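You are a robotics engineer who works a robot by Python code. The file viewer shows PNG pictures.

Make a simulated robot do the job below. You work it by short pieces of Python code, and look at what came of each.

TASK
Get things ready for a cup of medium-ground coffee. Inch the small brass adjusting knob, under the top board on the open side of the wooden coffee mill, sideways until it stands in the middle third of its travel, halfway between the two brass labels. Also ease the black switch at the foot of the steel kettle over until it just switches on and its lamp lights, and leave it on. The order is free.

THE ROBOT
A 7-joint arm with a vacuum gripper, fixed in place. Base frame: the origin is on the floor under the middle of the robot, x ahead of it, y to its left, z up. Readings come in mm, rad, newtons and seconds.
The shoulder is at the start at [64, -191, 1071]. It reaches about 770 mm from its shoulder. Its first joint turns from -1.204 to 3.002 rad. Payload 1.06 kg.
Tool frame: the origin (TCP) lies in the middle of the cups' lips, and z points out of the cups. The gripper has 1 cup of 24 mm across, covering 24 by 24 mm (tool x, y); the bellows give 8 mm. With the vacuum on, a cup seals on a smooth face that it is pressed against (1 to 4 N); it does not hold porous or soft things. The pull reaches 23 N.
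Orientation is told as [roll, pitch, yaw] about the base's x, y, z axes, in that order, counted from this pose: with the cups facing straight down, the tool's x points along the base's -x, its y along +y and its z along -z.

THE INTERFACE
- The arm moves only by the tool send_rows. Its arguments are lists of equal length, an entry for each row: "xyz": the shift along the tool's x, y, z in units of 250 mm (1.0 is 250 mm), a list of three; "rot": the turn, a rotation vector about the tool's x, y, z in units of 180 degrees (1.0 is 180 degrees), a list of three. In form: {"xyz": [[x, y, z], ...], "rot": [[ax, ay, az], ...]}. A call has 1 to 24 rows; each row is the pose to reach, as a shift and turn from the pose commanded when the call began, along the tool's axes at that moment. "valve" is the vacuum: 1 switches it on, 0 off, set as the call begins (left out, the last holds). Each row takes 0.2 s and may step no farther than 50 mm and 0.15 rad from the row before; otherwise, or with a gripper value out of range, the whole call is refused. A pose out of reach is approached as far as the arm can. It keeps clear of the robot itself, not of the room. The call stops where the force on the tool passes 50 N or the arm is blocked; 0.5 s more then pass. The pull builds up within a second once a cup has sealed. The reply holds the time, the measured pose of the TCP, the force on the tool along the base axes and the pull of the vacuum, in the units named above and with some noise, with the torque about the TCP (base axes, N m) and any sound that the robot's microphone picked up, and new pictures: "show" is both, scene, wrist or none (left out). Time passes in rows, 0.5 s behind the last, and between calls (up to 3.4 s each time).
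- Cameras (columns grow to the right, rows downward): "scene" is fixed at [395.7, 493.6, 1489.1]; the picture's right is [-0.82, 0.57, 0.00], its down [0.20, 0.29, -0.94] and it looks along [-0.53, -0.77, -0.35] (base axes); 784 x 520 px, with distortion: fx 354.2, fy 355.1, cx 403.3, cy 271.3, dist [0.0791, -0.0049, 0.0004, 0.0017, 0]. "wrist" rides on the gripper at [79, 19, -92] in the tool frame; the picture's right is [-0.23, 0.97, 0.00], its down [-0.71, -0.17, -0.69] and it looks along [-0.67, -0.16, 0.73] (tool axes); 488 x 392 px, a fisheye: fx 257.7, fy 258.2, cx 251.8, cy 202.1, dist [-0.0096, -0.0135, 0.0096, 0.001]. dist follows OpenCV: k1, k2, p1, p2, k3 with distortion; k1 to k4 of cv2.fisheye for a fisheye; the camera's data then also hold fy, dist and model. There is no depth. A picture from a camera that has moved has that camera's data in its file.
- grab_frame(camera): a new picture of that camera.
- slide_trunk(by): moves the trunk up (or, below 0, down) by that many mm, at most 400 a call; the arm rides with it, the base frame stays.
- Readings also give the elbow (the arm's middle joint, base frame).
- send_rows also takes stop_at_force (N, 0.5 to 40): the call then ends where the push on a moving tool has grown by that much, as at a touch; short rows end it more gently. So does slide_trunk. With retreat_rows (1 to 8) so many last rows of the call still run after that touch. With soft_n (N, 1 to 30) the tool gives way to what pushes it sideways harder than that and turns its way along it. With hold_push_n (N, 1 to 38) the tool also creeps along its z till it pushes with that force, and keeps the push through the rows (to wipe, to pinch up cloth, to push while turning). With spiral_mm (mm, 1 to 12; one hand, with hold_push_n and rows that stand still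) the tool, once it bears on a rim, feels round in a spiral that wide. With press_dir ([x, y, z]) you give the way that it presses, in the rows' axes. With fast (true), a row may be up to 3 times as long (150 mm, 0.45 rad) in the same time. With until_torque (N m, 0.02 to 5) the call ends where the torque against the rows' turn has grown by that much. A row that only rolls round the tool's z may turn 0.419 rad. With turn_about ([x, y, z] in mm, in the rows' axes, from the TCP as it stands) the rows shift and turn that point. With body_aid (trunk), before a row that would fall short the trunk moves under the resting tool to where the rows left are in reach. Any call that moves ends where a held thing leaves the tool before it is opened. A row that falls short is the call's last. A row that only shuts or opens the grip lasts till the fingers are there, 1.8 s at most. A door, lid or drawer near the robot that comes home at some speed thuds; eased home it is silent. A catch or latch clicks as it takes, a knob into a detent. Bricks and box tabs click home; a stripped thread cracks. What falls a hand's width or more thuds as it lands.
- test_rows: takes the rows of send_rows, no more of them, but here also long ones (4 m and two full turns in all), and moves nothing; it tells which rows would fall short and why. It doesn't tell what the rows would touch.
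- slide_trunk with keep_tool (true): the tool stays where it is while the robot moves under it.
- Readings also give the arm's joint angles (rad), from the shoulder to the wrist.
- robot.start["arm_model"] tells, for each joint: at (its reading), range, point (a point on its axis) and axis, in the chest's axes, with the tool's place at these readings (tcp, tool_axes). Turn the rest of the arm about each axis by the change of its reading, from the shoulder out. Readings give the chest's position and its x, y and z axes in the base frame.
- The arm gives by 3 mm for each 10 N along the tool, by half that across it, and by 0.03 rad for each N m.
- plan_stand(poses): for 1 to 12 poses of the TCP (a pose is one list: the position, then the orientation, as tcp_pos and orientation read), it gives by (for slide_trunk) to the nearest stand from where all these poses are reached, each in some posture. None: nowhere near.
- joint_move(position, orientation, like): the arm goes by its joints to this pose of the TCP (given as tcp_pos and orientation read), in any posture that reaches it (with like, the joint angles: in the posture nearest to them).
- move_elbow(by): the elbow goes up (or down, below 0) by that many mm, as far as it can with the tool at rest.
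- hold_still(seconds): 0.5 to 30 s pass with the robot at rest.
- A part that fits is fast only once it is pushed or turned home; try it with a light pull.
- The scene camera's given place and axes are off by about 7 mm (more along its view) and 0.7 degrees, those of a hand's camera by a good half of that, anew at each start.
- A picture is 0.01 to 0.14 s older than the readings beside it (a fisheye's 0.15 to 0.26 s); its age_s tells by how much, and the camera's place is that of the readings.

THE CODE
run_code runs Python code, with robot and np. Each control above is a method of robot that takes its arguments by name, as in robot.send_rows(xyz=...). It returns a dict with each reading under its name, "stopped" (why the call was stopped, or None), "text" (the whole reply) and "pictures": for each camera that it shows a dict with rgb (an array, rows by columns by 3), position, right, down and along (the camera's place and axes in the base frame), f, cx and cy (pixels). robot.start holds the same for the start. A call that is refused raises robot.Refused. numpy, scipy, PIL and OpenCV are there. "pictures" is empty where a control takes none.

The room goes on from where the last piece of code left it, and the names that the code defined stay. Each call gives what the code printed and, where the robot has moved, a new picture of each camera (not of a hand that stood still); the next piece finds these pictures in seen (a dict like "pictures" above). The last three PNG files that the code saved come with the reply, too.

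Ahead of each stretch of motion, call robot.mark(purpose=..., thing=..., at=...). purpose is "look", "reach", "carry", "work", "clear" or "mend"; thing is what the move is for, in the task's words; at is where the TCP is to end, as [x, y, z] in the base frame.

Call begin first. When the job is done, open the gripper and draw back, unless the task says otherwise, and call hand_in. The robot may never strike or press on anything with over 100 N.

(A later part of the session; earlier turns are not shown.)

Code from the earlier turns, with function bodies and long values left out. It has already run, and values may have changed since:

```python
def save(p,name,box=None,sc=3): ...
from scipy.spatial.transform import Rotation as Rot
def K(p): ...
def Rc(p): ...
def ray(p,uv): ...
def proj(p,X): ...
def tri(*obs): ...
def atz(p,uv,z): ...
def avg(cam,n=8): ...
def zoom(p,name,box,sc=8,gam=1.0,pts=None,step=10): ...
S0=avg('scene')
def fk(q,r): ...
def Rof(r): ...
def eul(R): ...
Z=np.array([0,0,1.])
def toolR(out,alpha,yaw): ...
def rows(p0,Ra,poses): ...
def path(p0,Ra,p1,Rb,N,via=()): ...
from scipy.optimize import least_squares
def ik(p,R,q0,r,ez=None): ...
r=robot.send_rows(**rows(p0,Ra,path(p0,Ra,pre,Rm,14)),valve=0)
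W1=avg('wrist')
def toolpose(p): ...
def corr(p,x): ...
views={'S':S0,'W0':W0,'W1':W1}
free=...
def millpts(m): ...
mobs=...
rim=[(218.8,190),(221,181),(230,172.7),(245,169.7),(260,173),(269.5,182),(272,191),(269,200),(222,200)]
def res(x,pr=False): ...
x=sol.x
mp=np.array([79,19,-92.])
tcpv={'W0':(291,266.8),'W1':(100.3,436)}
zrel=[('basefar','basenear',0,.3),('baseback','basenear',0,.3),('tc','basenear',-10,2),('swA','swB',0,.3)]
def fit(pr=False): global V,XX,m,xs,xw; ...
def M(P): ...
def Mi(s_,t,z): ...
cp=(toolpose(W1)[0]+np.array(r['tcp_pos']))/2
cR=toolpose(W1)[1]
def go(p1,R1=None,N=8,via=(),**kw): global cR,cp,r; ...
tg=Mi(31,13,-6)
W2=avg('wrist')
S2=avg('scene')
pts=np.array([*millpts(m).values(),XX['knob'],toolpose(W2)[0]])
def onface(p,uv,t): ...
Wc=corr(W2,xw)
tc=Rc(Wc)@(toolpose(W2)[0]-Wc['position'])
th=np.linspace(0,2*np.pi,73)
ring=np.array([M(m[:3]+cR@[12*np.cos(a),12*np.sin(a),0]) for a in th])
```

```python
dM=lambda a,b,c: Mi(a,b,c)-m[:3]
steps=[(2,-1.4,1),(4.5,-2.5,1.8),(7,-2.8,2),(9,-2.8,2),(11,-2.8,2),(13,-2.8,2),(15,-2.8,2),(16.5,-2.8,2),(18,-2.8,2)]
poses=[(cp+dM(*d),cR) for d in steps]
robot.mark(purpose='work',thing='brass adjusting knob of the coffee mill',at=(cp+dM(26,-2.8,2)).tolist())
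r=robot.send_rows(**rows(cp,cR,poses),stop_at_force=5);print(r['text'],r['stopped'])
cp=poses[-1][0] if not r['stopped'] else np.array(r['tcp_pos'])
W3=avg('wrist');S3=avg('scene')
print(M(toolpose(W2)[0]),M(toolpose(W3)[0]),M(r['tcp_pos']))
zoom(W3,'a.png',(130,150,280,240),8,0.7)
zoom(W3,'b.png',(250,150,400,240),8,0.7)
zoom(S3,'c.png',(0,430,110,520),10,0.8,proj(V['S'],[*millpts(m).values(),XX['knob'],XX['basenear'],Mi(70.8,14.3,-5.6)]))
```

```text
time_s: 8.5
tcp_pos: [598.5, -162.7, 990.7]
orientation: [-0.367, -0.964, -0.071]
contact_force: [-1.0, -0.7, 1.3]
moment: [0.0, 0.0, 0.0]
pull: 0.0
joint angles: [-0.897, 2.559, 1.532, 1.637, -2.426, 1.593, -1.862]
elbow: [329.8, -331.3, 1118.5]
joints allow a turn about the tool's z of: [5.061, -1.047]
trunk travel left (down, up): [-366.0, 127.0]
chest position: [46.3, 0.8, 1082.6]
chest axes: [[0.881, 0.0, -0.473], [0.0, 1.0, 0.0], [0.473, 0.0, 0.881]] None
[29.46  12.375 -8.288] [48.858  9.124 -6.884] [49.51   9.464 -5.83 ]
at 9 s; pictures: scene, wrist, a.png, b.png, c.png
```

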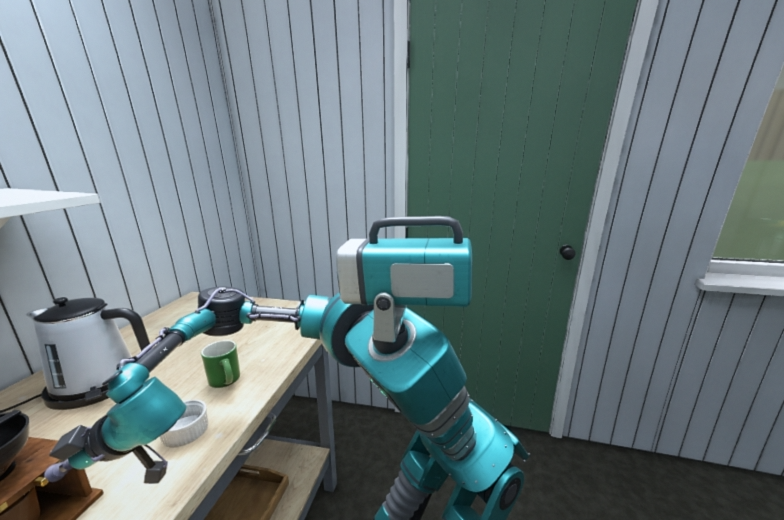

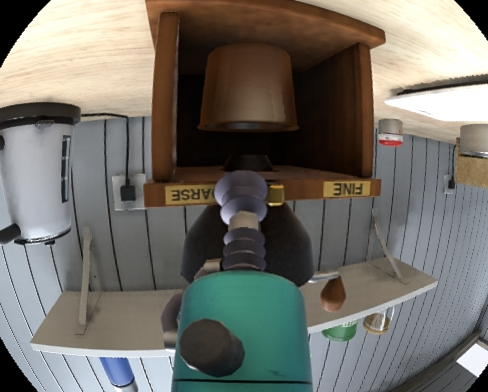

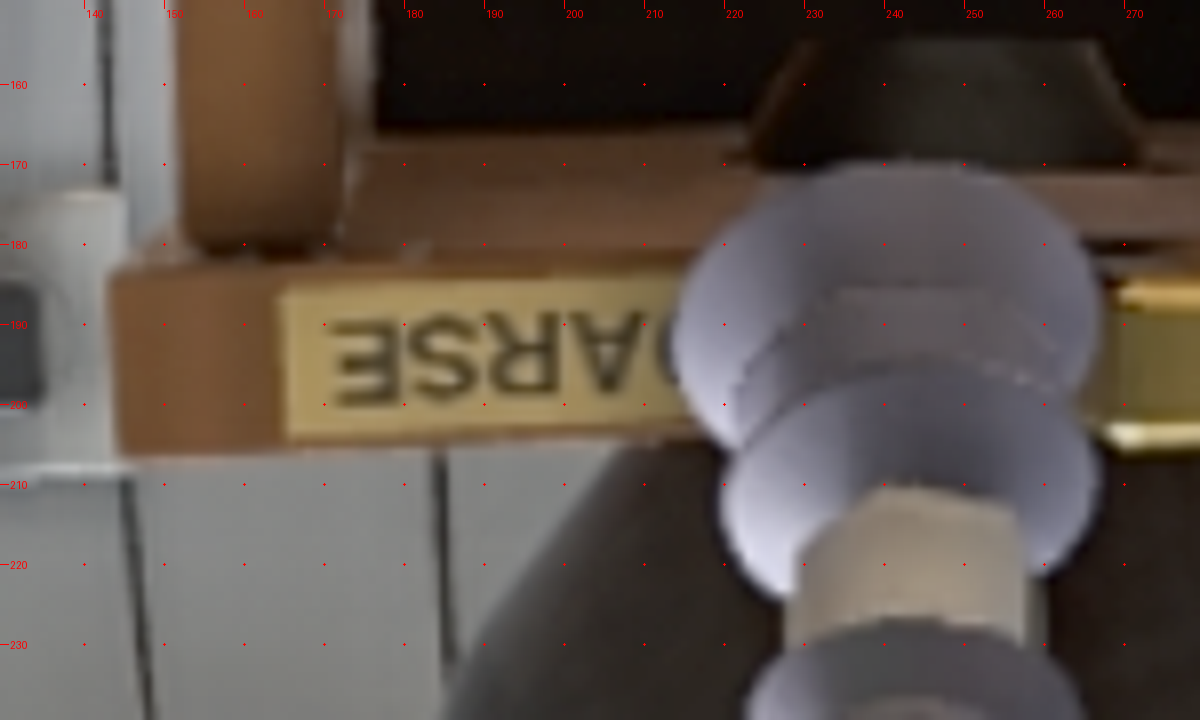

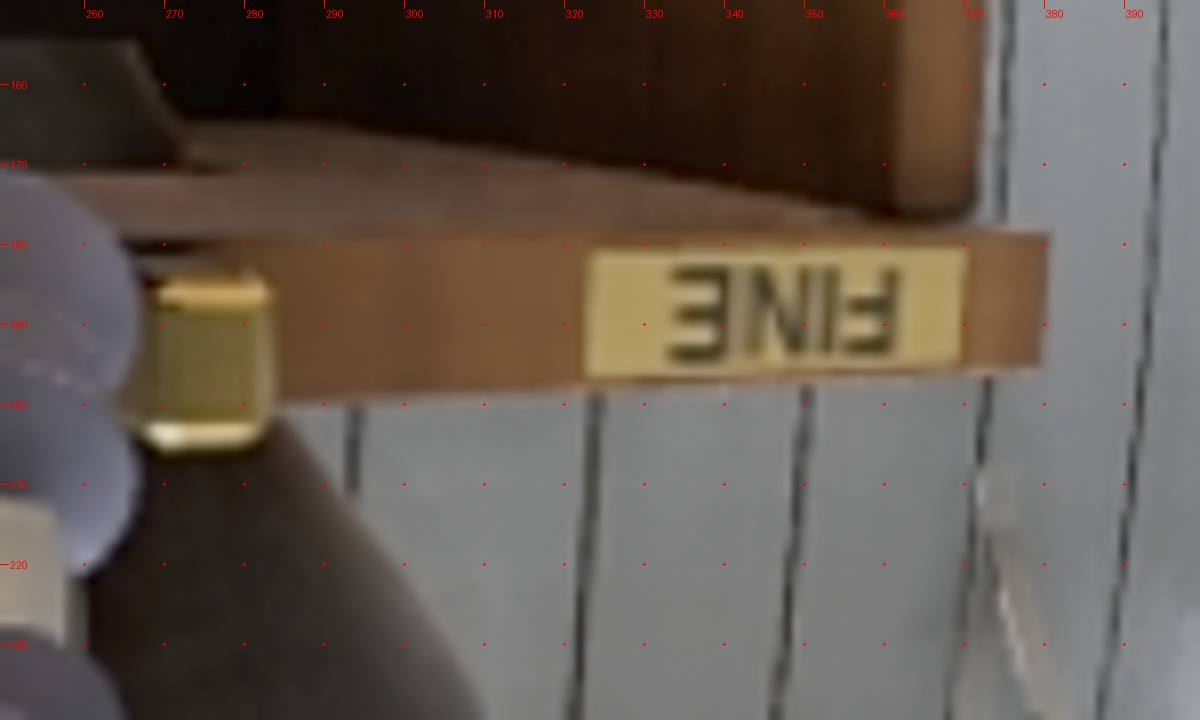

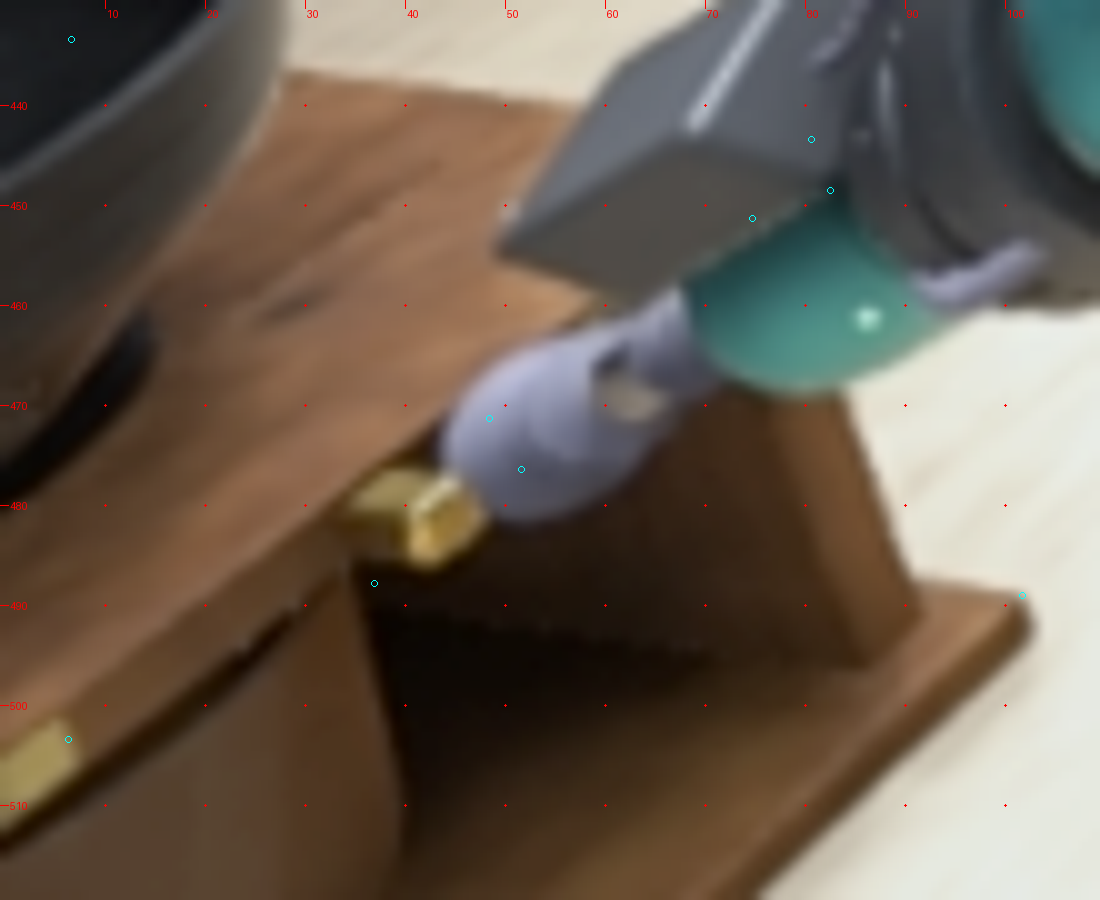

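```python
def reg(W,obs):
    Wc=corr(W,xw);P_=millpts(m)
    f=lambda d: np.r_[d/[1,1,1,.2,.2,.2],np.concatenate([(proj(corr(Wc,d),P_[k])[0]-uv)/.4 for k,uv in obs.items()])]
    o=least_squares(f,np.zeros(6));print('reg',o.x,np.abs(o.fun[6:]).max()*.4);return corr(Wc,o.x)
V3=reg(W3,{'c0':(144.3,206.7),'c0b':(143,184),'c1':(379.5,195),'c1b':(380.7,178.5),'l1o':(164.7,195),'l2i':(322.8,188.7),'l2o':(369.8,187.7)})
print([onface(V3,uv,14.3) for uv in [(268,195),(275.7,194.5),(283.5,194.5)]],onface(V['S'],(44.5,482),14.3),(m[7]+m[8])/2)
R2=Rot.from_euler('z',2.5,degrees=True).as_matrix()@cR
print(robot.test_rows(**rows(cp,cR,path(cp,cR,cp+dM(10,-.4,0),R2,6)))['text'])
```

```text
reg [-0.515 -0.156  1.061  0.013 -0.18  -0.043] 0.37430512255704684
[array([57.291, 14.3  , -5.533]), array([61.07 , 14.3  , -5.616]), array([64.996, 14.3  , -5.465])] [61.666 14.3   -5.679] 71.00204037760638
every row is in reach
at 9 s; pictures: scene, wrist
```

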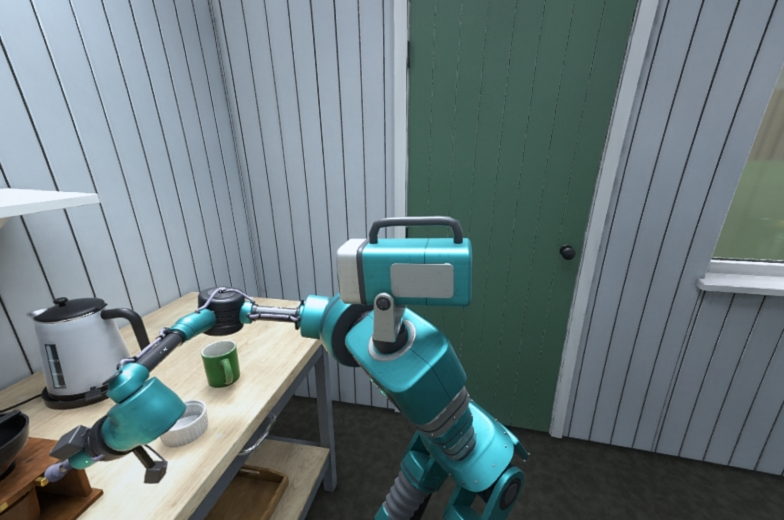

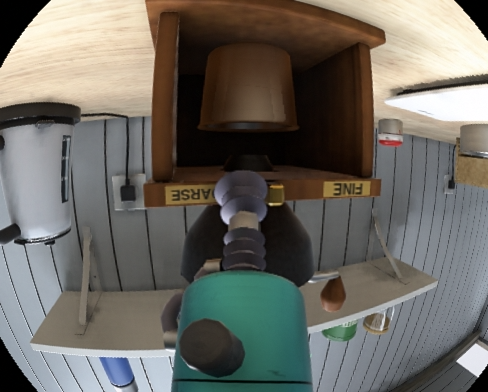

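```python
tg=cp+dM(9.6,-.4,0)
robot.mark(purpose='work',thing='brass adjusting knob of the coffee mill',at=tg.tolist())
go(tg,R2,N=6,stop_at_force=5)
W4=avg('wrist');S4=avg('scene')
print(M(toolpose(W4)[0]),M(r['tcp_pos']))
zoom(W4,'a.png',(115,150,265,240),8,0.7)
zoom(W4,'b.png',(240,150,390,240),8,0.7)
zoom(S4,'c.png',(0,430,110,520),10,0.8,proj(V['S'],[*millpts(m).values(),XX['knob'],XX['basenear'],Mi(70.8,14.3,-5.6)]))
```

```text
time_s: 10.0
tcp_pos: [603.4, -156.5, 988.9]
orientation: [-0.374, -0.966, -0.023]
contact_force: [-0.9, -1.1, -0.2]
moment: [-0.01, -0.01, -0.01]
pull: 0.0
joint angles: [-0.946, 2.56, 1.607, 1.63, -2.468, 1.587, -1.927]
elbow: [329.0, -333.5, 1107.2]
joints allow a turn about the tool's z of: [5.061, -1.047]
trunk travel left (down, up): [-366.0, 127.0]
chest position: [47.1, 0.2, 1079.5]
chest axes: [[0.8793, 0.0, -0.4763], [0.0, 1.0, 0.0001], [0.4763, -0.0001, 0.8793]] 
stopped None aim [ 605.45  -155.636  991.462]
[58.316  9.689 -7.979] [57.354 10.424 -7.63 ]
at 10 s; pictures: scene, wrist, a.png, b.png, c.png
```

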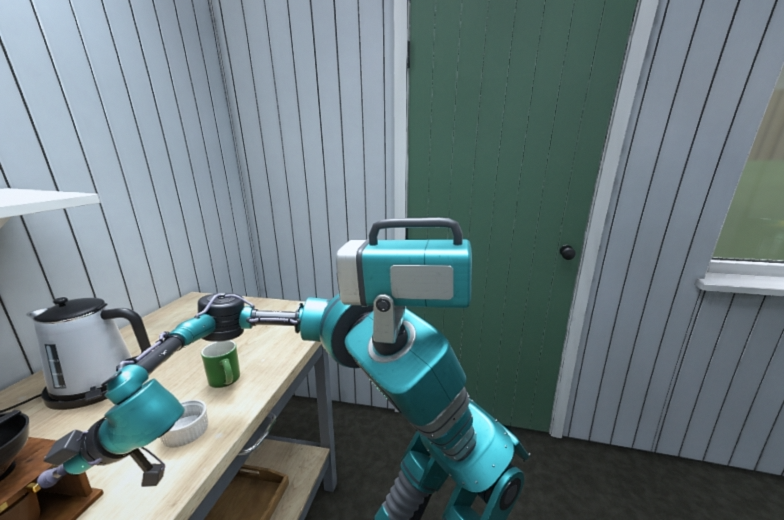

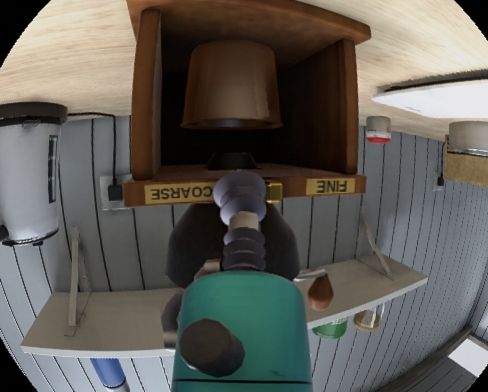

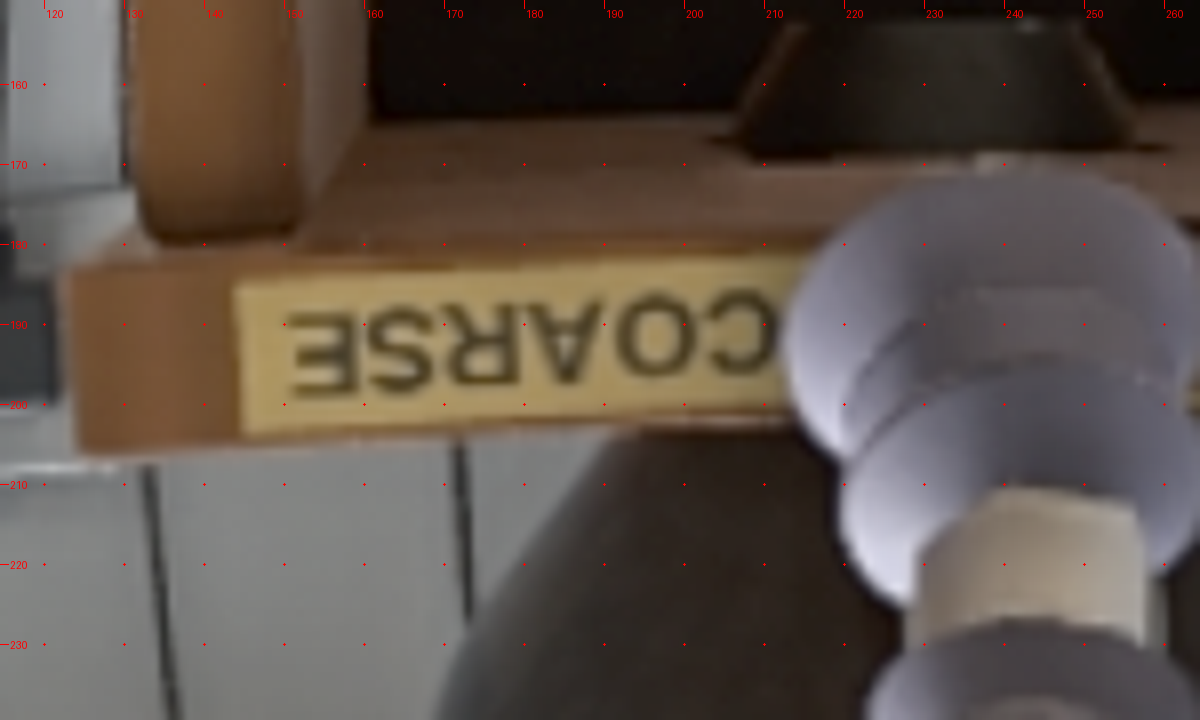

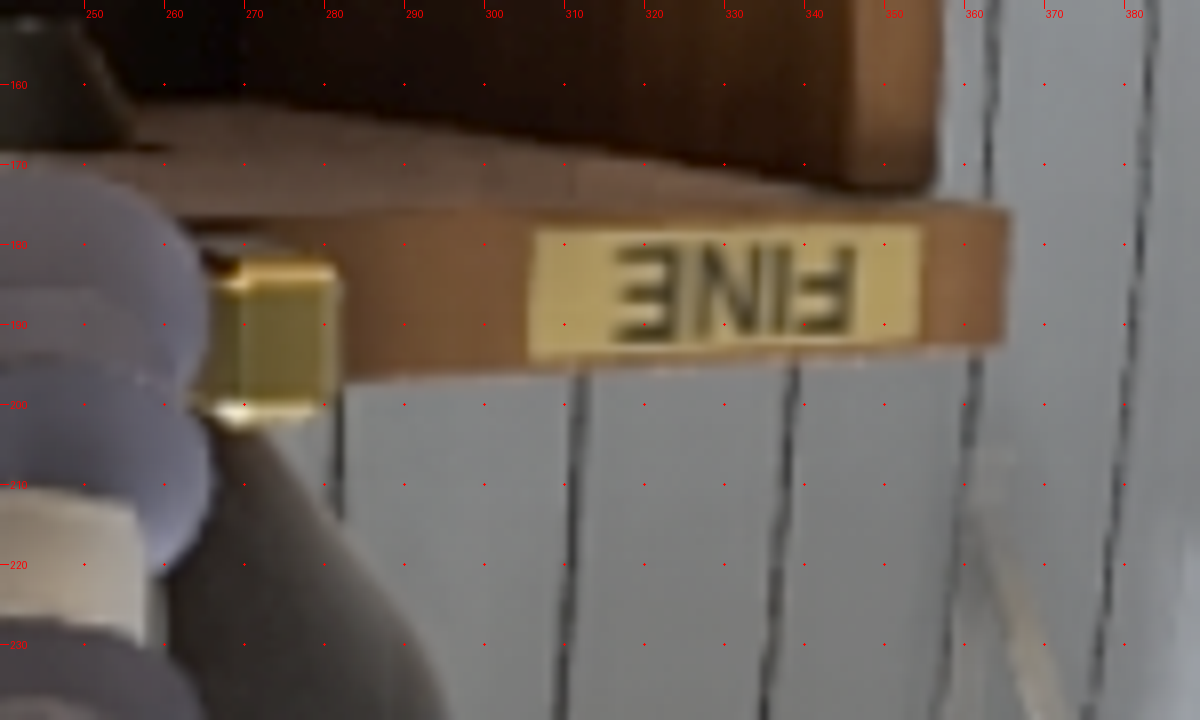

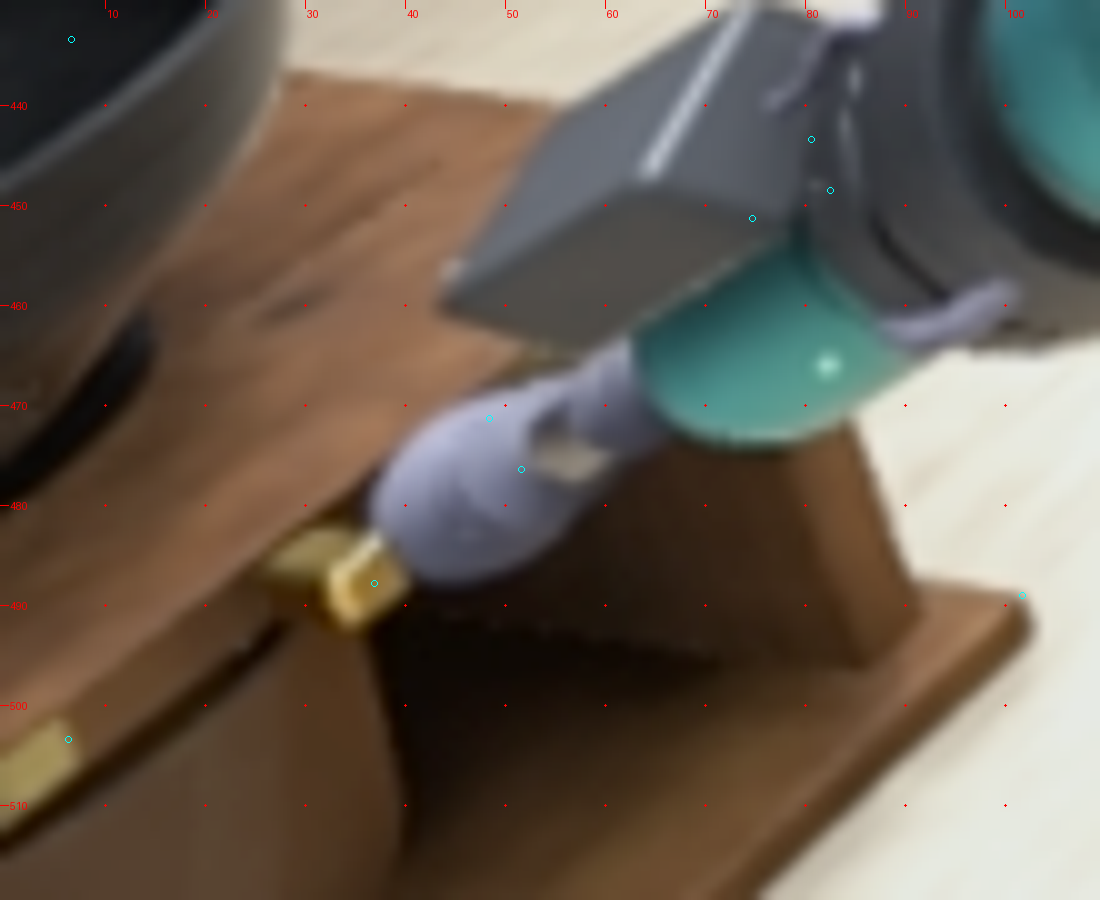

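```python
V4=reg(W4,{'c0':(124.2,206.5),'c0b':(122,183.5),'c1':(365,192.3),'c1b':(366,175.7),'l1o':(144.4,194.3),'l2i':(305.8,186.3),'l2o':(354.5,184.6)})
print([onface(V4,uv,14.3) for uv in [(267.5,192.5),(274.8,192),(282.3,192)]],onface(V['S'],(36.5,488),14.3))
print({k:XX[k] for k in ['swA','swB','lamp','lid','mug','basenear']})
zt=XX['basenear'][2]-10
kb=np.array([atz(V['S'],uv,zt) for uv in [(60,408.5),(80,407),(100,401.5),(120,391)]]+[atz(V['W0'],uv,zt) for uv in [(150,223.3),(162,221.5),(175,223.5),(188,230)]]+[atz(V['W1'],uv,zt) for uv in [(40,84),(70,80.3),(100,84.7)]])
kc=least_squares(lambda c:np.hypot(*(kb[:,:2]-c[:2]).T)-c[2],[600,-590,90]);print('kettle base',kc.x,kc.fun)
h1=tri((V['S'],(135,317)),(V['W0'],(151,287)),(V['W1'],(21,203)));h2=tri((V['S'],(146,353)),(V['W0'],(161,234)),(V['W1'],(16,124)));print(h1,h2)
print([atz(V['S'],uv,913) for uv in [(84.5,394),(100,389)]],[atz(V['W0'],uv,913) for uv in [(199,243),(200,250)]])
sw=(XX['swA']+XX['swB'])/2; ko=np.r_[sw[:2]-kc.x[:2],0];print(np.linalg.norm(ko));ko/=np.linalg.norm(ko);print(ko)
pk=sw-ko*7
obst={'kettle':(kc.x[:2],78,1110),'handle':(h1[0][:2],15,1085),'mug':(XX['mug'][:2],65,976),'ram':((438,-283),48,922),'hopper':((671,-205),62,1090)}
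def clear(P_,rad):
    d={k:np.hypot(max(np.hypot(*(P_[:2]-c))-ra,0),max(P_[2]-top,0))-rad for k,(c,ra,top) in obst.items()}
    a=M(P_);d['mill']=np.linalg.norm(np.maximum(np.maximum([-5,-146,-120]-a,a-[146,5,0]),0))-rad;d['table']=P_[2]-zt-rad
    k=min(d,key=d.get);return k,round(d[k])
for azk,al,yaw in [(120,24,-15),(120,24,-30),(130,28,-15),(130,28,-30),(120,24,0)]:
    Rk=toolR(np.array([np.cos(np.radians(azk)),np.sin(np.radians(azk)),0]),al,yaw);prk=pk-Rk[:,2]*35
    via=[cp+dM(-50,85,35),np.array([480,-300,1040.]),pk-Rk[:,2]*130]
    pp=path(cp,cR,prk,Rk,18,via)
    print(azk,al,yaw,robot.test_rows(**rows(cp,cR,pp+[(pk,Rk),(pk-Z*20,Rk)]))['text'][:150])
```

```text
reg [-0.533  1.566  1.549 -0.202 -0.19   0.115] 0.3623852924956168
[array([66.625, 14.3  , -5.428]), array([70.289, 14.3  , -5.495]), array([74.156, 14.3  , -5.323])] [71.244 14.3   -5.331]
{'swA': array([ 580.638, -469.035,  917.481]), 'swB': array([ 605.285, -469.337,  917.451]), 'lamp': array([ 596.731, -511.612,  917.02 ]), 'lid': array([ 615.297, -599.261, 1116.035]), 'mug': array([ 340.723, -425.961,  974.969]), 'basenear': array([ 564.145, -202.952,  890.671])}
kettle base [ 604.16  -595.554   89.17 ] [ 0.252  3.145  4.776 -1.133  0.422  0.723  0.927 -1.558 -1.912 -1.833
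 -3.809]
(array([ 498.215, -541.482, 1069.179]), [10.3, 13.4, 3.8]) (array([ 494.852, -548.98 ,  946.396]), [4.7, 1.8, 3.3])
[array([ 610.558, -501.657,  913.   ]), array([ 584.518, -503.55 ,  913.   ])] [array([ 582.933, -489.985,  913.   ]), array([ 612.148, -499.174,  913.   ])]
126.8635255519301
[-0.088  0.996  0.   ]
120 24 -15 every row is in reach
120 24 -30 every row is in reach
130 28 -15 every row is in reach
130 28 -30 every row is in reach
120 24 0 would fall short: row 15, 16, 17, 18, 19, 20 (row 15: joint 7 at its end (1 is at the shoulder); short by 10.0 mm and 0.017 rad; another posture of th
at 10 s; pictures: scene, wrist
```

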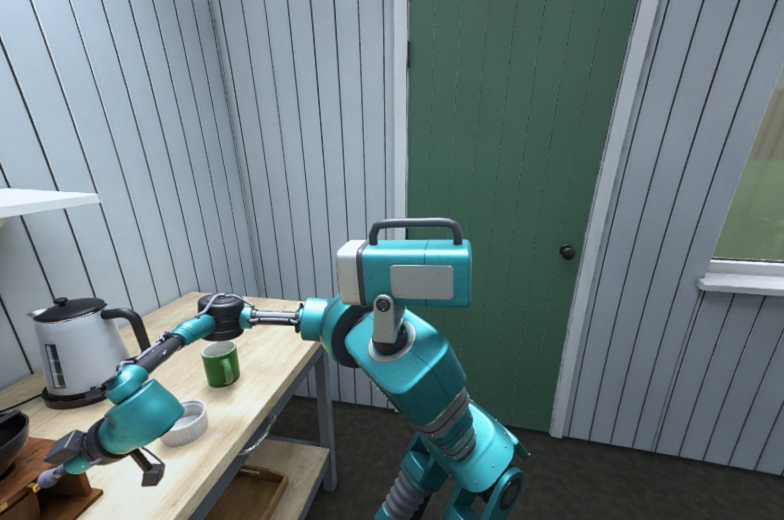

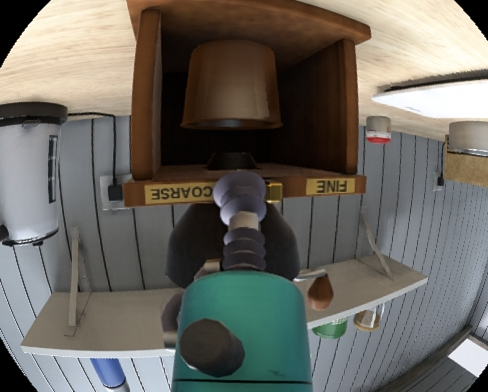

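```python
azk,al,yaw=110,18,-24
Rk=toolR(np.array([np.cos(np.radians(azk)),np.sin(np.radians(azk)),0]),al,yaw)
pk=sw-ko*16+Z*3;prk=pk-Rk[:,2]*32
via=[cp+dM(-50,85,35),np.array([465,-290,1045.]),pk-Rk[:,2]*130]
pp=path(cp,cR,prk,Rk,18,via)
print(robot.test_rows(**rows(cp,cR,pp+[(pk,Rk),(pk-Z*20,Rk)]))['text'])
q=np.array(r['joint angles']);last=cp
for P_,R in pp+[(pk-Z*15,Rk)]:
    q,e,el=ik(P_,R,q,r);pts=fk(q,r)[2]
    fa=min([clear(pts[4]+(pts[5]-pts[4])*t,40) for t in np.linspace(0,1,6)],key=lambda a:a[1])
    print(P_.round(),round(np.linalg.norm(P_-last)),M(P_).round(),'cup',clear(P_,13),'cam',clear(P_+R@mp,28),'box',clear(P_+R@[-42,0,-65],30),'wr',clear(pts[5],58),'el',clear(el,65),fa,q[6].round(2));last=P_
```

```text
every row is in reach
[ 598. -154.  994.] 8 [55. 16. -2.] cup ('mill', -2) cam ('table', 68) box ('hopper', 30) wr ('hopper', 121) el ('mug', 70) ('mill', 133) -1.93
[ 587. -153.  998.] 12 [48. 24.  2.] cup ('mill', 6) cam ('table', 75) box ('hopper', 38) wr ('hopper', 129) el ('mug', 73) ('mug', 140) -1.93
[ 573. -155. 1003.] 15 [37. 33.  7.] cup ('mill', 15) cam ('table', 84) box ('hopper', 46) wr ('hopper', 138) el ('mug', 76) ('mug', 142) -1.92
[ 558. -162. 1009.] 18 [21. 39. 13.] cup ('mill', 23) cam ('table', 95) box ('hopper', 53) wr ('hopper', 146) el ('mug', 78) ('mug', 143) -1.92
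[ 543. -175. 1016.] 21 [ 2. 40. 19.] cup ('mill', 27) cam ('table', 106) box ('hopper', 58) wr ('hopper', 151) el ('mug', 80) ('mug', 142) -1.94
[ 531. -195. 1022.] 25 [-21.  34.  25.] cup ('mill', 29) cam ('table', 118) box ('hopper', 61) wr ('hopper', 152) el ('mug', 82) ('mug', 139) -1.97
[ 523. -223. 1026.] 29 [-46.  20.  30.] cup ('mill', 40) cam ('ram', 112) box ('hopper', 62) wr ('hopper', 149) el ('mug', 81) ('mug', 137) -2.03
[ 519. -256. 1030.] 34 [-72.  -1.  33.] cup ('mill', 62) cam ('ram', 107) box ('hopper', 65) wr ('hopper', 143) el ('mug', 80) ('mug', 136) -2.12
[ 522. -293. 1031.] 37 [-96. -29.  34.] cup ('mill', 85) cam ('ram', 107) box ('hopper', 72) wr ('hopper', 136) el ('mug', 78) ('mug', 135) -2.23
[ 529. -331. 1029.] 39 [-118.  -61.   33.] cup ('mill', 104) cam ('ram', 112) box ('hopper', 83) wr ('hopper', 129) el ('mug', 78) ('mug', 132) -2.35
[ 540. -367. 1024.] 38 [-135.  -94.   28.] cup ('ram', 119) cam ('mug', 107) box ('hopper', 99) wr ('hopper', 124) el ('mug', 76) ('mug', 128) -2.48
[ 553. -399. 1017.] 35 [-149. -126.   20.] cup ('kettle', 113) cam ('mug', 98) box ('kettle', 102) wr ('hopper', 122) el ('mug', 73) ('mug', 124) -2.6
[ 565. -425. 1006.] 31 [-159. -153.   10.] cup ('kettle', 84) cam ('mug', 94) box ('kettle', 72) wr ('hopper', 121) el ('mug', 70) ('handle', 115) -2.7
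[ 575. -445.  994.] 26 [-166. -175.   -3.] cup ('kettle', 62) cam ('mug', 93) box ('kettle', 49) wr ('kettle', 93) el ('mug', 66) ('handle', 98) -2.79
[ 583. -459.  981.] 21 [-170. -190.  -16.] cup ('kettle', 47) cam ('mug', 93) box ('kettle', 34) wr ('kettle', 71) el ('mug', 63) ('handle', 83) -2.87
[ 587. -468.  968.] 16 [-173. -200.  -28.] cup ('kettle', 37) cam ('mug', 93) box ('kettle', 24) wr ('kettle', 56) el ('mug', 60) ('handle', 73) -2.92
[ 590. -473.  958.] 12 [-175. -205.  -39.] cup ('kettle', 32) cam ('mug', 93) box ('kettle', 19) wr ('kettle', 46) el ('mug', 57) ('kettle', 64) -2.96
[ 591. -476.  951.] 8 [-176. -208.  -46.] cup ('kettle', 29) cam ('mug', 93) box ('kettle', 16) wr ('kettle', 41) el ('mug', 55) ('kettle', 59) -2.98
[ 594. -485.  905.] 46 [-180. -217.  -91.] cup ('table', 12) cam ('table', 63) box ('kettle', 8) wr ('kettle', 30) el ('mug', 35) ('kettle', 48) -3.0
at 10 s; pictures: scene, wrist
```

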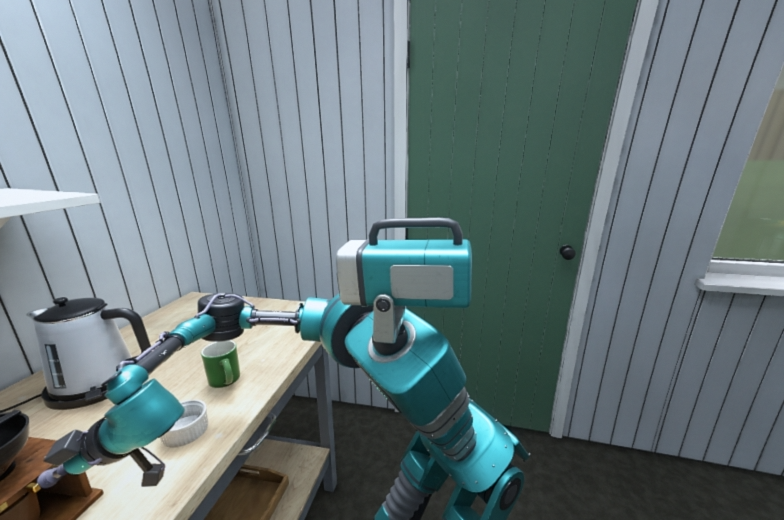

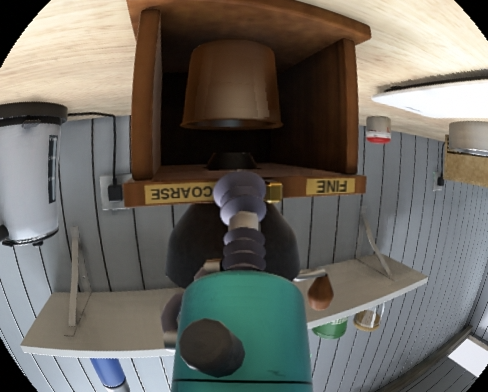

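```python
azk,al,yaw=112,22,-24
Rk=toolR(np.array([np.cos(np.radians(azk)),np.sin(np.radians(azk)),0]),al,yaw)
pk=sw-ko*16+Z*3;prk=pk-Rk[:,2]*32
back=cp+dM(-14,20,8)
via=[back+dM(-45,40,25),np.array([470,-295,1045.]),pk-Rk[:,2]*125]
t=robot.test_rows(**rows(cp,cR,path(cp,cR,back,cR,3)+path(back,cR,prk,Rk,16,via)+[(pk,Rk),(pk-Z*20,Rk)]))['text'];print(t)
if t.startswith('every'):
    robot.mark(purpose='clear',thing='brass adjusting knob of the coffee mill',at=back.tolist())
    go(back,N=3)
    W5=avg('wrist',4)
    robot.mark(purpose='reach',thing='black switch at the foot of the steel kettle',at=prk.tolist())
    go(prk,Rk,N=16,via=via)
    W6=avg('wrist');S6=avg('scene')
    pts=[XX['swA'],XX['swB'],XX['lamp'],toolpose(W6)[0]]
    zoom(W6,'a.png',(120,80,320,240),6,0.6,proj(corr(W6,xw),pts))
    zoom(S6,'b.png',(40,330,140,420),10,0.6,proj(V['S'],pts))
    zoom(W5,'c.png',(140,120,400,230),5,0.7)
```

```text
every row is in reach
time_s: 11.1
tcp_pos: [579.2, -152.3, 997.8]
orientation: [-0.373, -0.969, -0.025]
contact_force: [-0.4, 0.5, 0.7]
moment: [0.01, 0.06, 0.0]
pull: 0.1
joint angles: [-0.864, 2.548, 1.522, 1.723, -2.4, 1.616, -1.84]
elbow: [322.6, -332.6, 1128.0]
joints allow a turn about the tool's z of: [5.061, -1.222]
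trunk travel left (down, up): [-366.0, 127.0]
chest position: [46.6, -0.6, 1082.1]
chest axes: [[0.8808, 0.0, -0.4735], [0.0, 1.0, 0.0001], [0.4735, -0.0001, 0.8808]] 
stopped None aim [ 581.431 -151.271  999.462]
time_s: 14.7
tcp_pos: [587.8, -475.0, 946.5]
orientation: [-0.274, -0.28, -0.377]
contact_force: [0.1, -0.3, 0.0]
moment: [0.02, 0.0, 0.0]
pull: 0.1
joint angles: [-0.894, 2.29, 1.459, 0.719, -1.845, 1.475, -2.864]
elbow: [281.6, -401.3, 1107.2]
joints allow a turn about the tool's z of: [5.934, 0.0]
trunk travel left (down, up): [-366.0, 127.0]
chest position: [46.5, -1.1, 1079.7]
chest axes: [[0.879, 0.0, -0.4769], [0.0, 1.0, 0.0], [0.4769, 0.0, 0.879]] 
stopped None aim [ 589.883 -474.009  950.136]
at 15 s; pictures: scene, wrist, a.png, b.png, c.png
```

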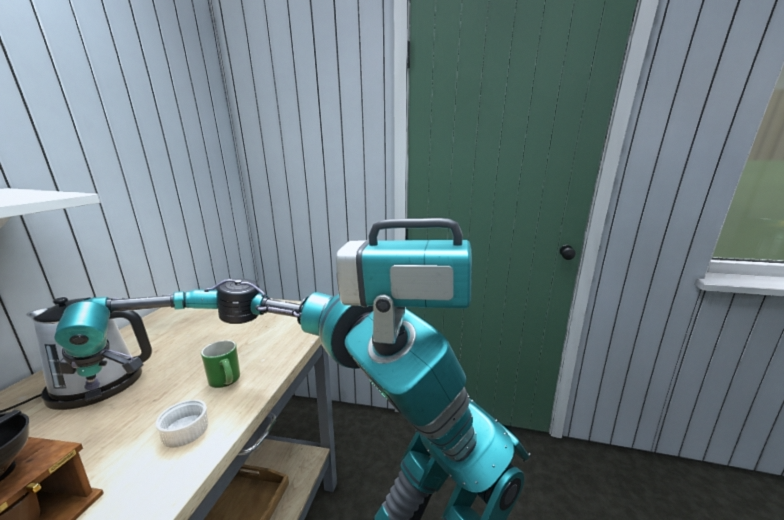

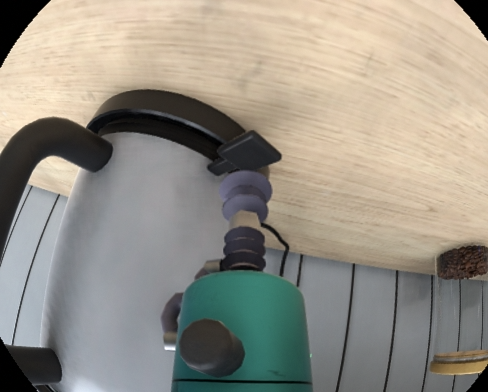

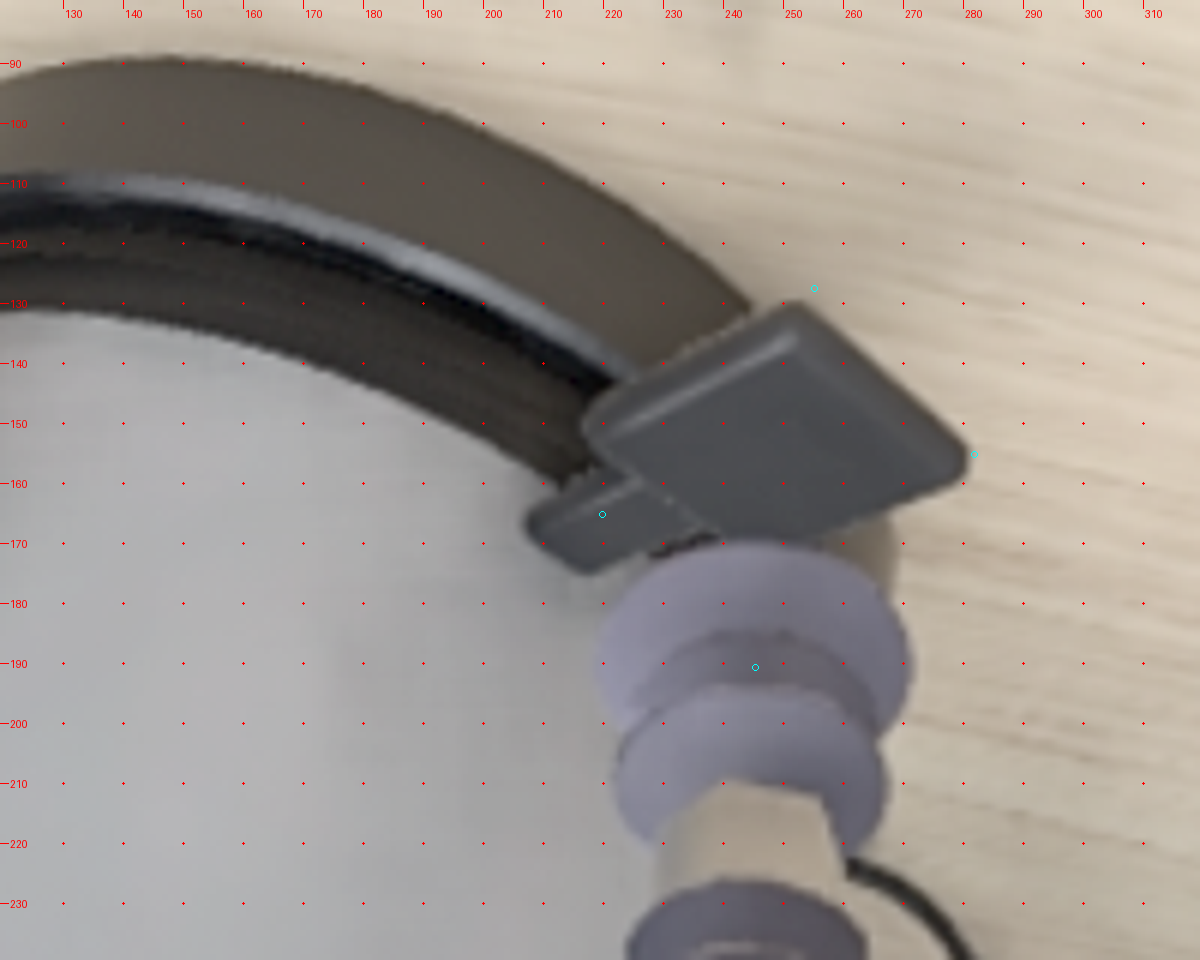

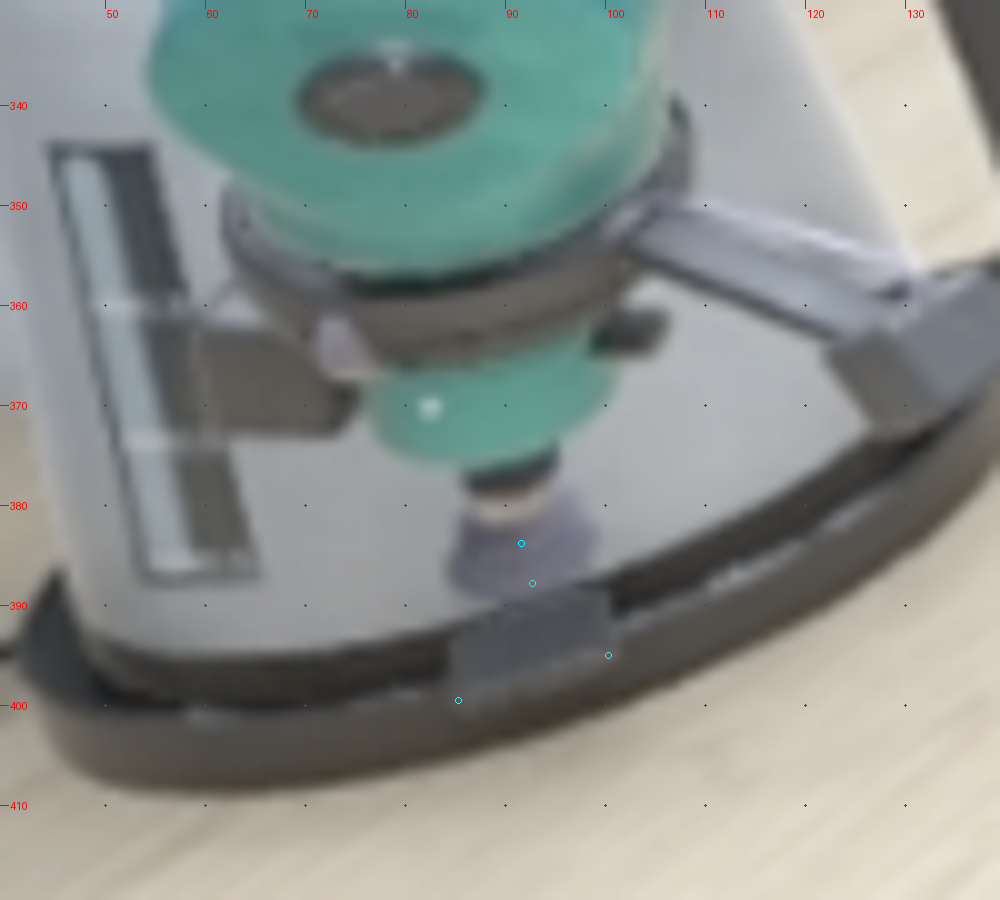

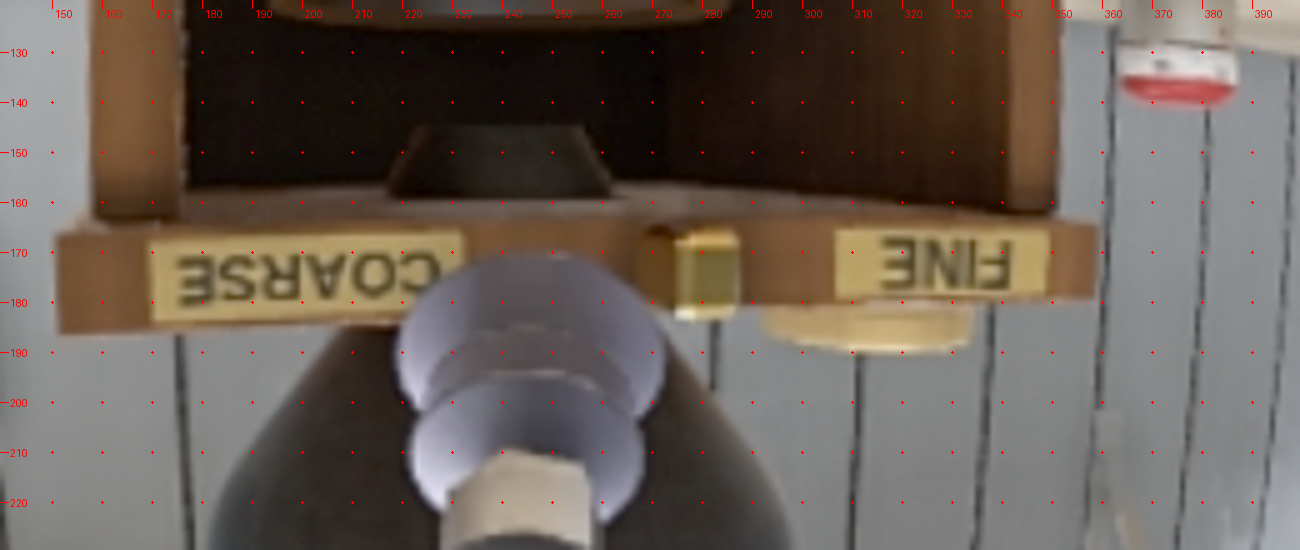

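```python
V6=corr(W6,xw)
kt=np.cross(ko,Z)
Kf=lambda P_: np.array([ko,kt,Z])@(np.array(P_)-np.r_[kc.x[:2],0])
C={'A':[(V6,(252.5,133.5)),(V['S'],(101,394.3)),(V['W1'],(79,96.5))],'B':[(V6,(280,157.5)),(V['S'],(85.7,399)),(V['W1'],(93,97))],'C':[(V6,(217.5,152)),(V['S'],(100.3,388.5))],'root':[(V6,(212,171)),(V['S'],(92.3,386.5)),(V['W1'],(76.5,104))]}
for k,o_ in C.items():
    X_,e=tri(*o_);print(k,X_,Kf(X_),e)
print('tcp',Kf(toolpose(W6)[0]),Kf(r['tcp_pos']),Kf(cp))
ring=np.array([np.array([ko,kt,Z])@cR@[12*np.cos(a),12*np.sin(a),0] for a in th]);print(ring[ring[:,2].argmin()])
zoom(W6,'a.png',(0,0,488,392),2.5,0.7,step=50)
print(robot.test_rows(**rows(cp,cR,[(cp-ko*10+kt*5-Z*20,cR),(cp-ko*10+kt*5-Z*48,cR)]))['text'])
```

```text
A [ 581.76  -471.633  917.594] [125.415 -11.373 917.594] [1.4, 2.0, 1.5]
B [ 606.195 -471.189  916.995] [123.7    13.005 916.995] [0.6, 1.3, 1.3]
C [ 583.706 -499.729  917.924] [ 97.257 -11.915 917.924] [1.6, 1.6]
root [ 598.487 -519.934  917.312] [ 75.826   1.025 917.312] [0.9, 1.1, 0.6]
tcp [121.808  -4.251 948.761] [121.528  -5.654 946.5  ] [122.331  -3.492 950.136]
[10.703 -3.04  -4.495]
every row is in reach
at 15 s; pictures: scene, wrist, a.png
```

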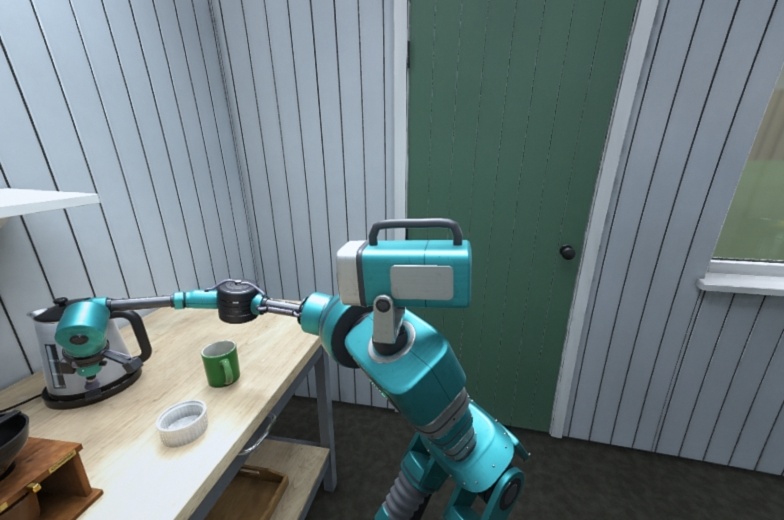

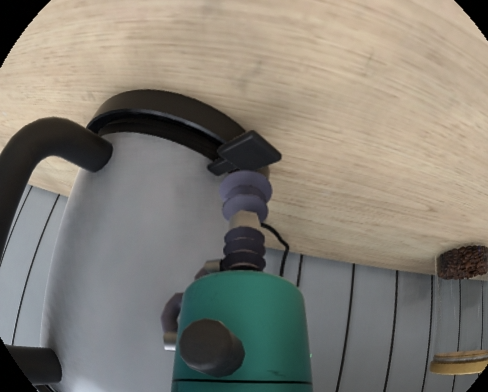

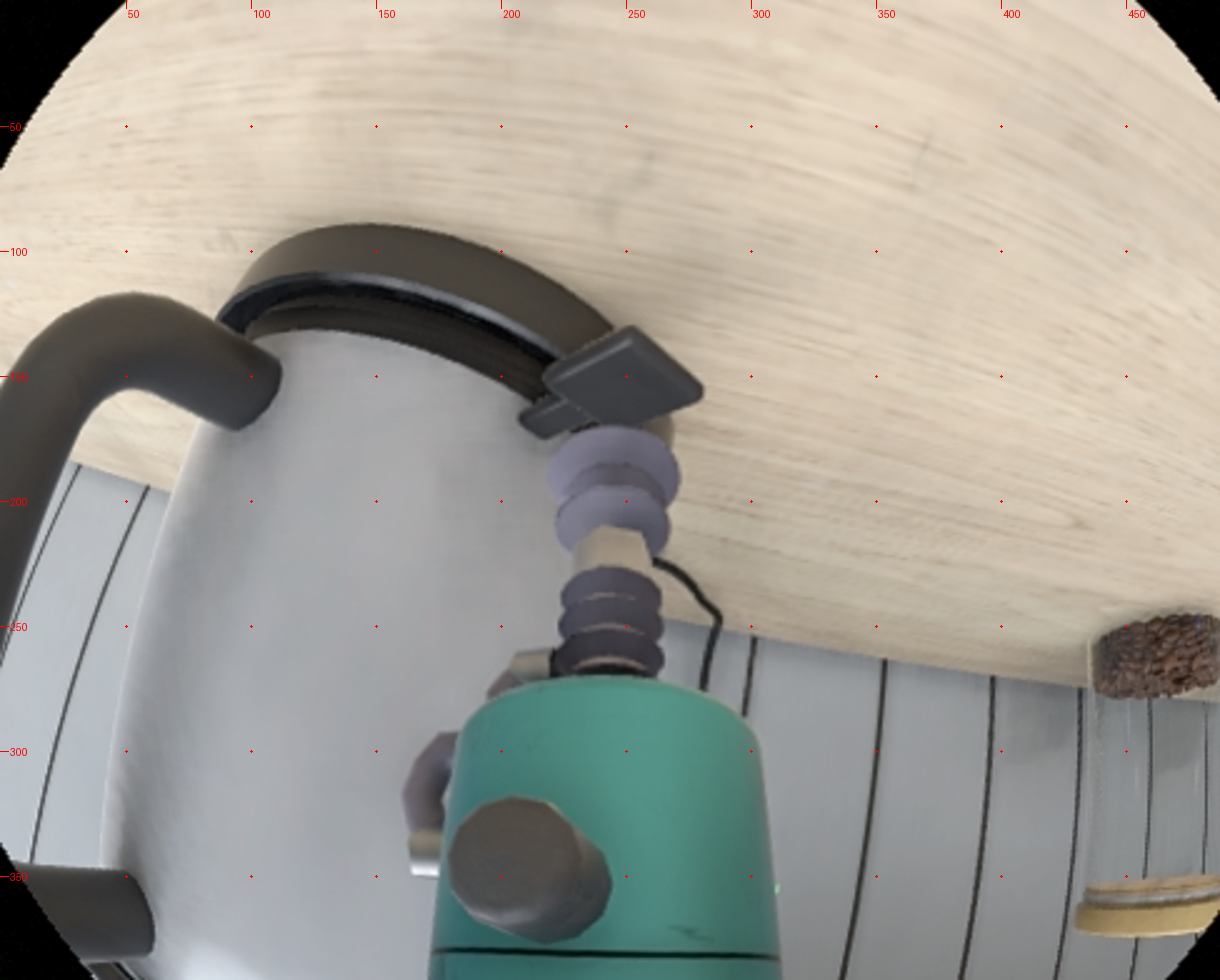

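```python
tg=cp-ko*13+kt*6.5-Z*22.5
robot.mark(purpose='reach',thing='black switch at the foot of the steel kettle',at=tg.tolist())
go(tg,N=5,stop_at_force=3)
if not r['stopped']:
    tg=cp-Z*8
    robot.mark(purpose='work',thing='black switch at the foot of the steel kettle',at=tg.tolist())
    go(tg,N=6,stop_at_force=6)
W7=avg('wrist');S7=avg('scene')
print(Kf(toolpose(W7)[0]))
sp=[tri(*o_)[0] for o_ in C.values()]
zoom(W7,'a.png',(140,110,340,270),6,0.6,proj(corr(W7,xw),sp))
zoom(S7,'b.png',(40,330,140,420),10,0.6,proj(V['S'],sp))
```

```text
time_s: 16.2
tcp_pos: [597.3, -487.2, 925.9]
orientation: [-0.276, -0.279, -0.377]
contact_force: [0.2, 0.1, 0.4]
moment: [-0.02, 0.02, 0.0]
pull: 0.0
joint angles: [-0.946, 2.334, 1.456, 0.592, -1.822, 1.405, -2.929]
elbow: [292.2, -392.6, 1094.0]
joints allow a turn about the tool's z of: [5.934, 0.0]
trunk travel left (down, up): [-366.0, 127.0]
chest position: [46.7, -1.0, 1079.6]
chest axes: [[0.8789, 0.0, -0.4771], [0.0, 1.0, -0.0001], [0.4771, 0.0, 0.8789]] 
stopped None aim [ 597.505 -486.385  927.636]
time_s: 17.7
tcp_pos: [598.6, -487.5, 919.0]
orientation: [-0.276, -0.281, -0.376]
contact_force: [-0.3, -0.3, -0.6]
moment: [-0.01, 0.02, 0.05]
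pull: 0.1
joint angles: [-0.96, 2.339, 1.452, 0.585, -1.815, 1.391, -2.925]
elbow: [290.5, -388.1, 1091.4]
joints allow a turn about the tool's z of: [5.934, 0.0]
trunk travel left (down, up): [-366.0, 127.0]
chest position: [46.7, -1.1, 1079.6]
chest axes: [[0.8789, 0.0, -0.477], [0.0, 1.0, 0.0], [0.477, 0.0, 0.8789]]
heard: click 
stopped None aim [ 597.505 -486.385  919.636]
[107.143   4.812 918.629]
at 18 s; pictures: scene, wrist, a.png, b.png
```

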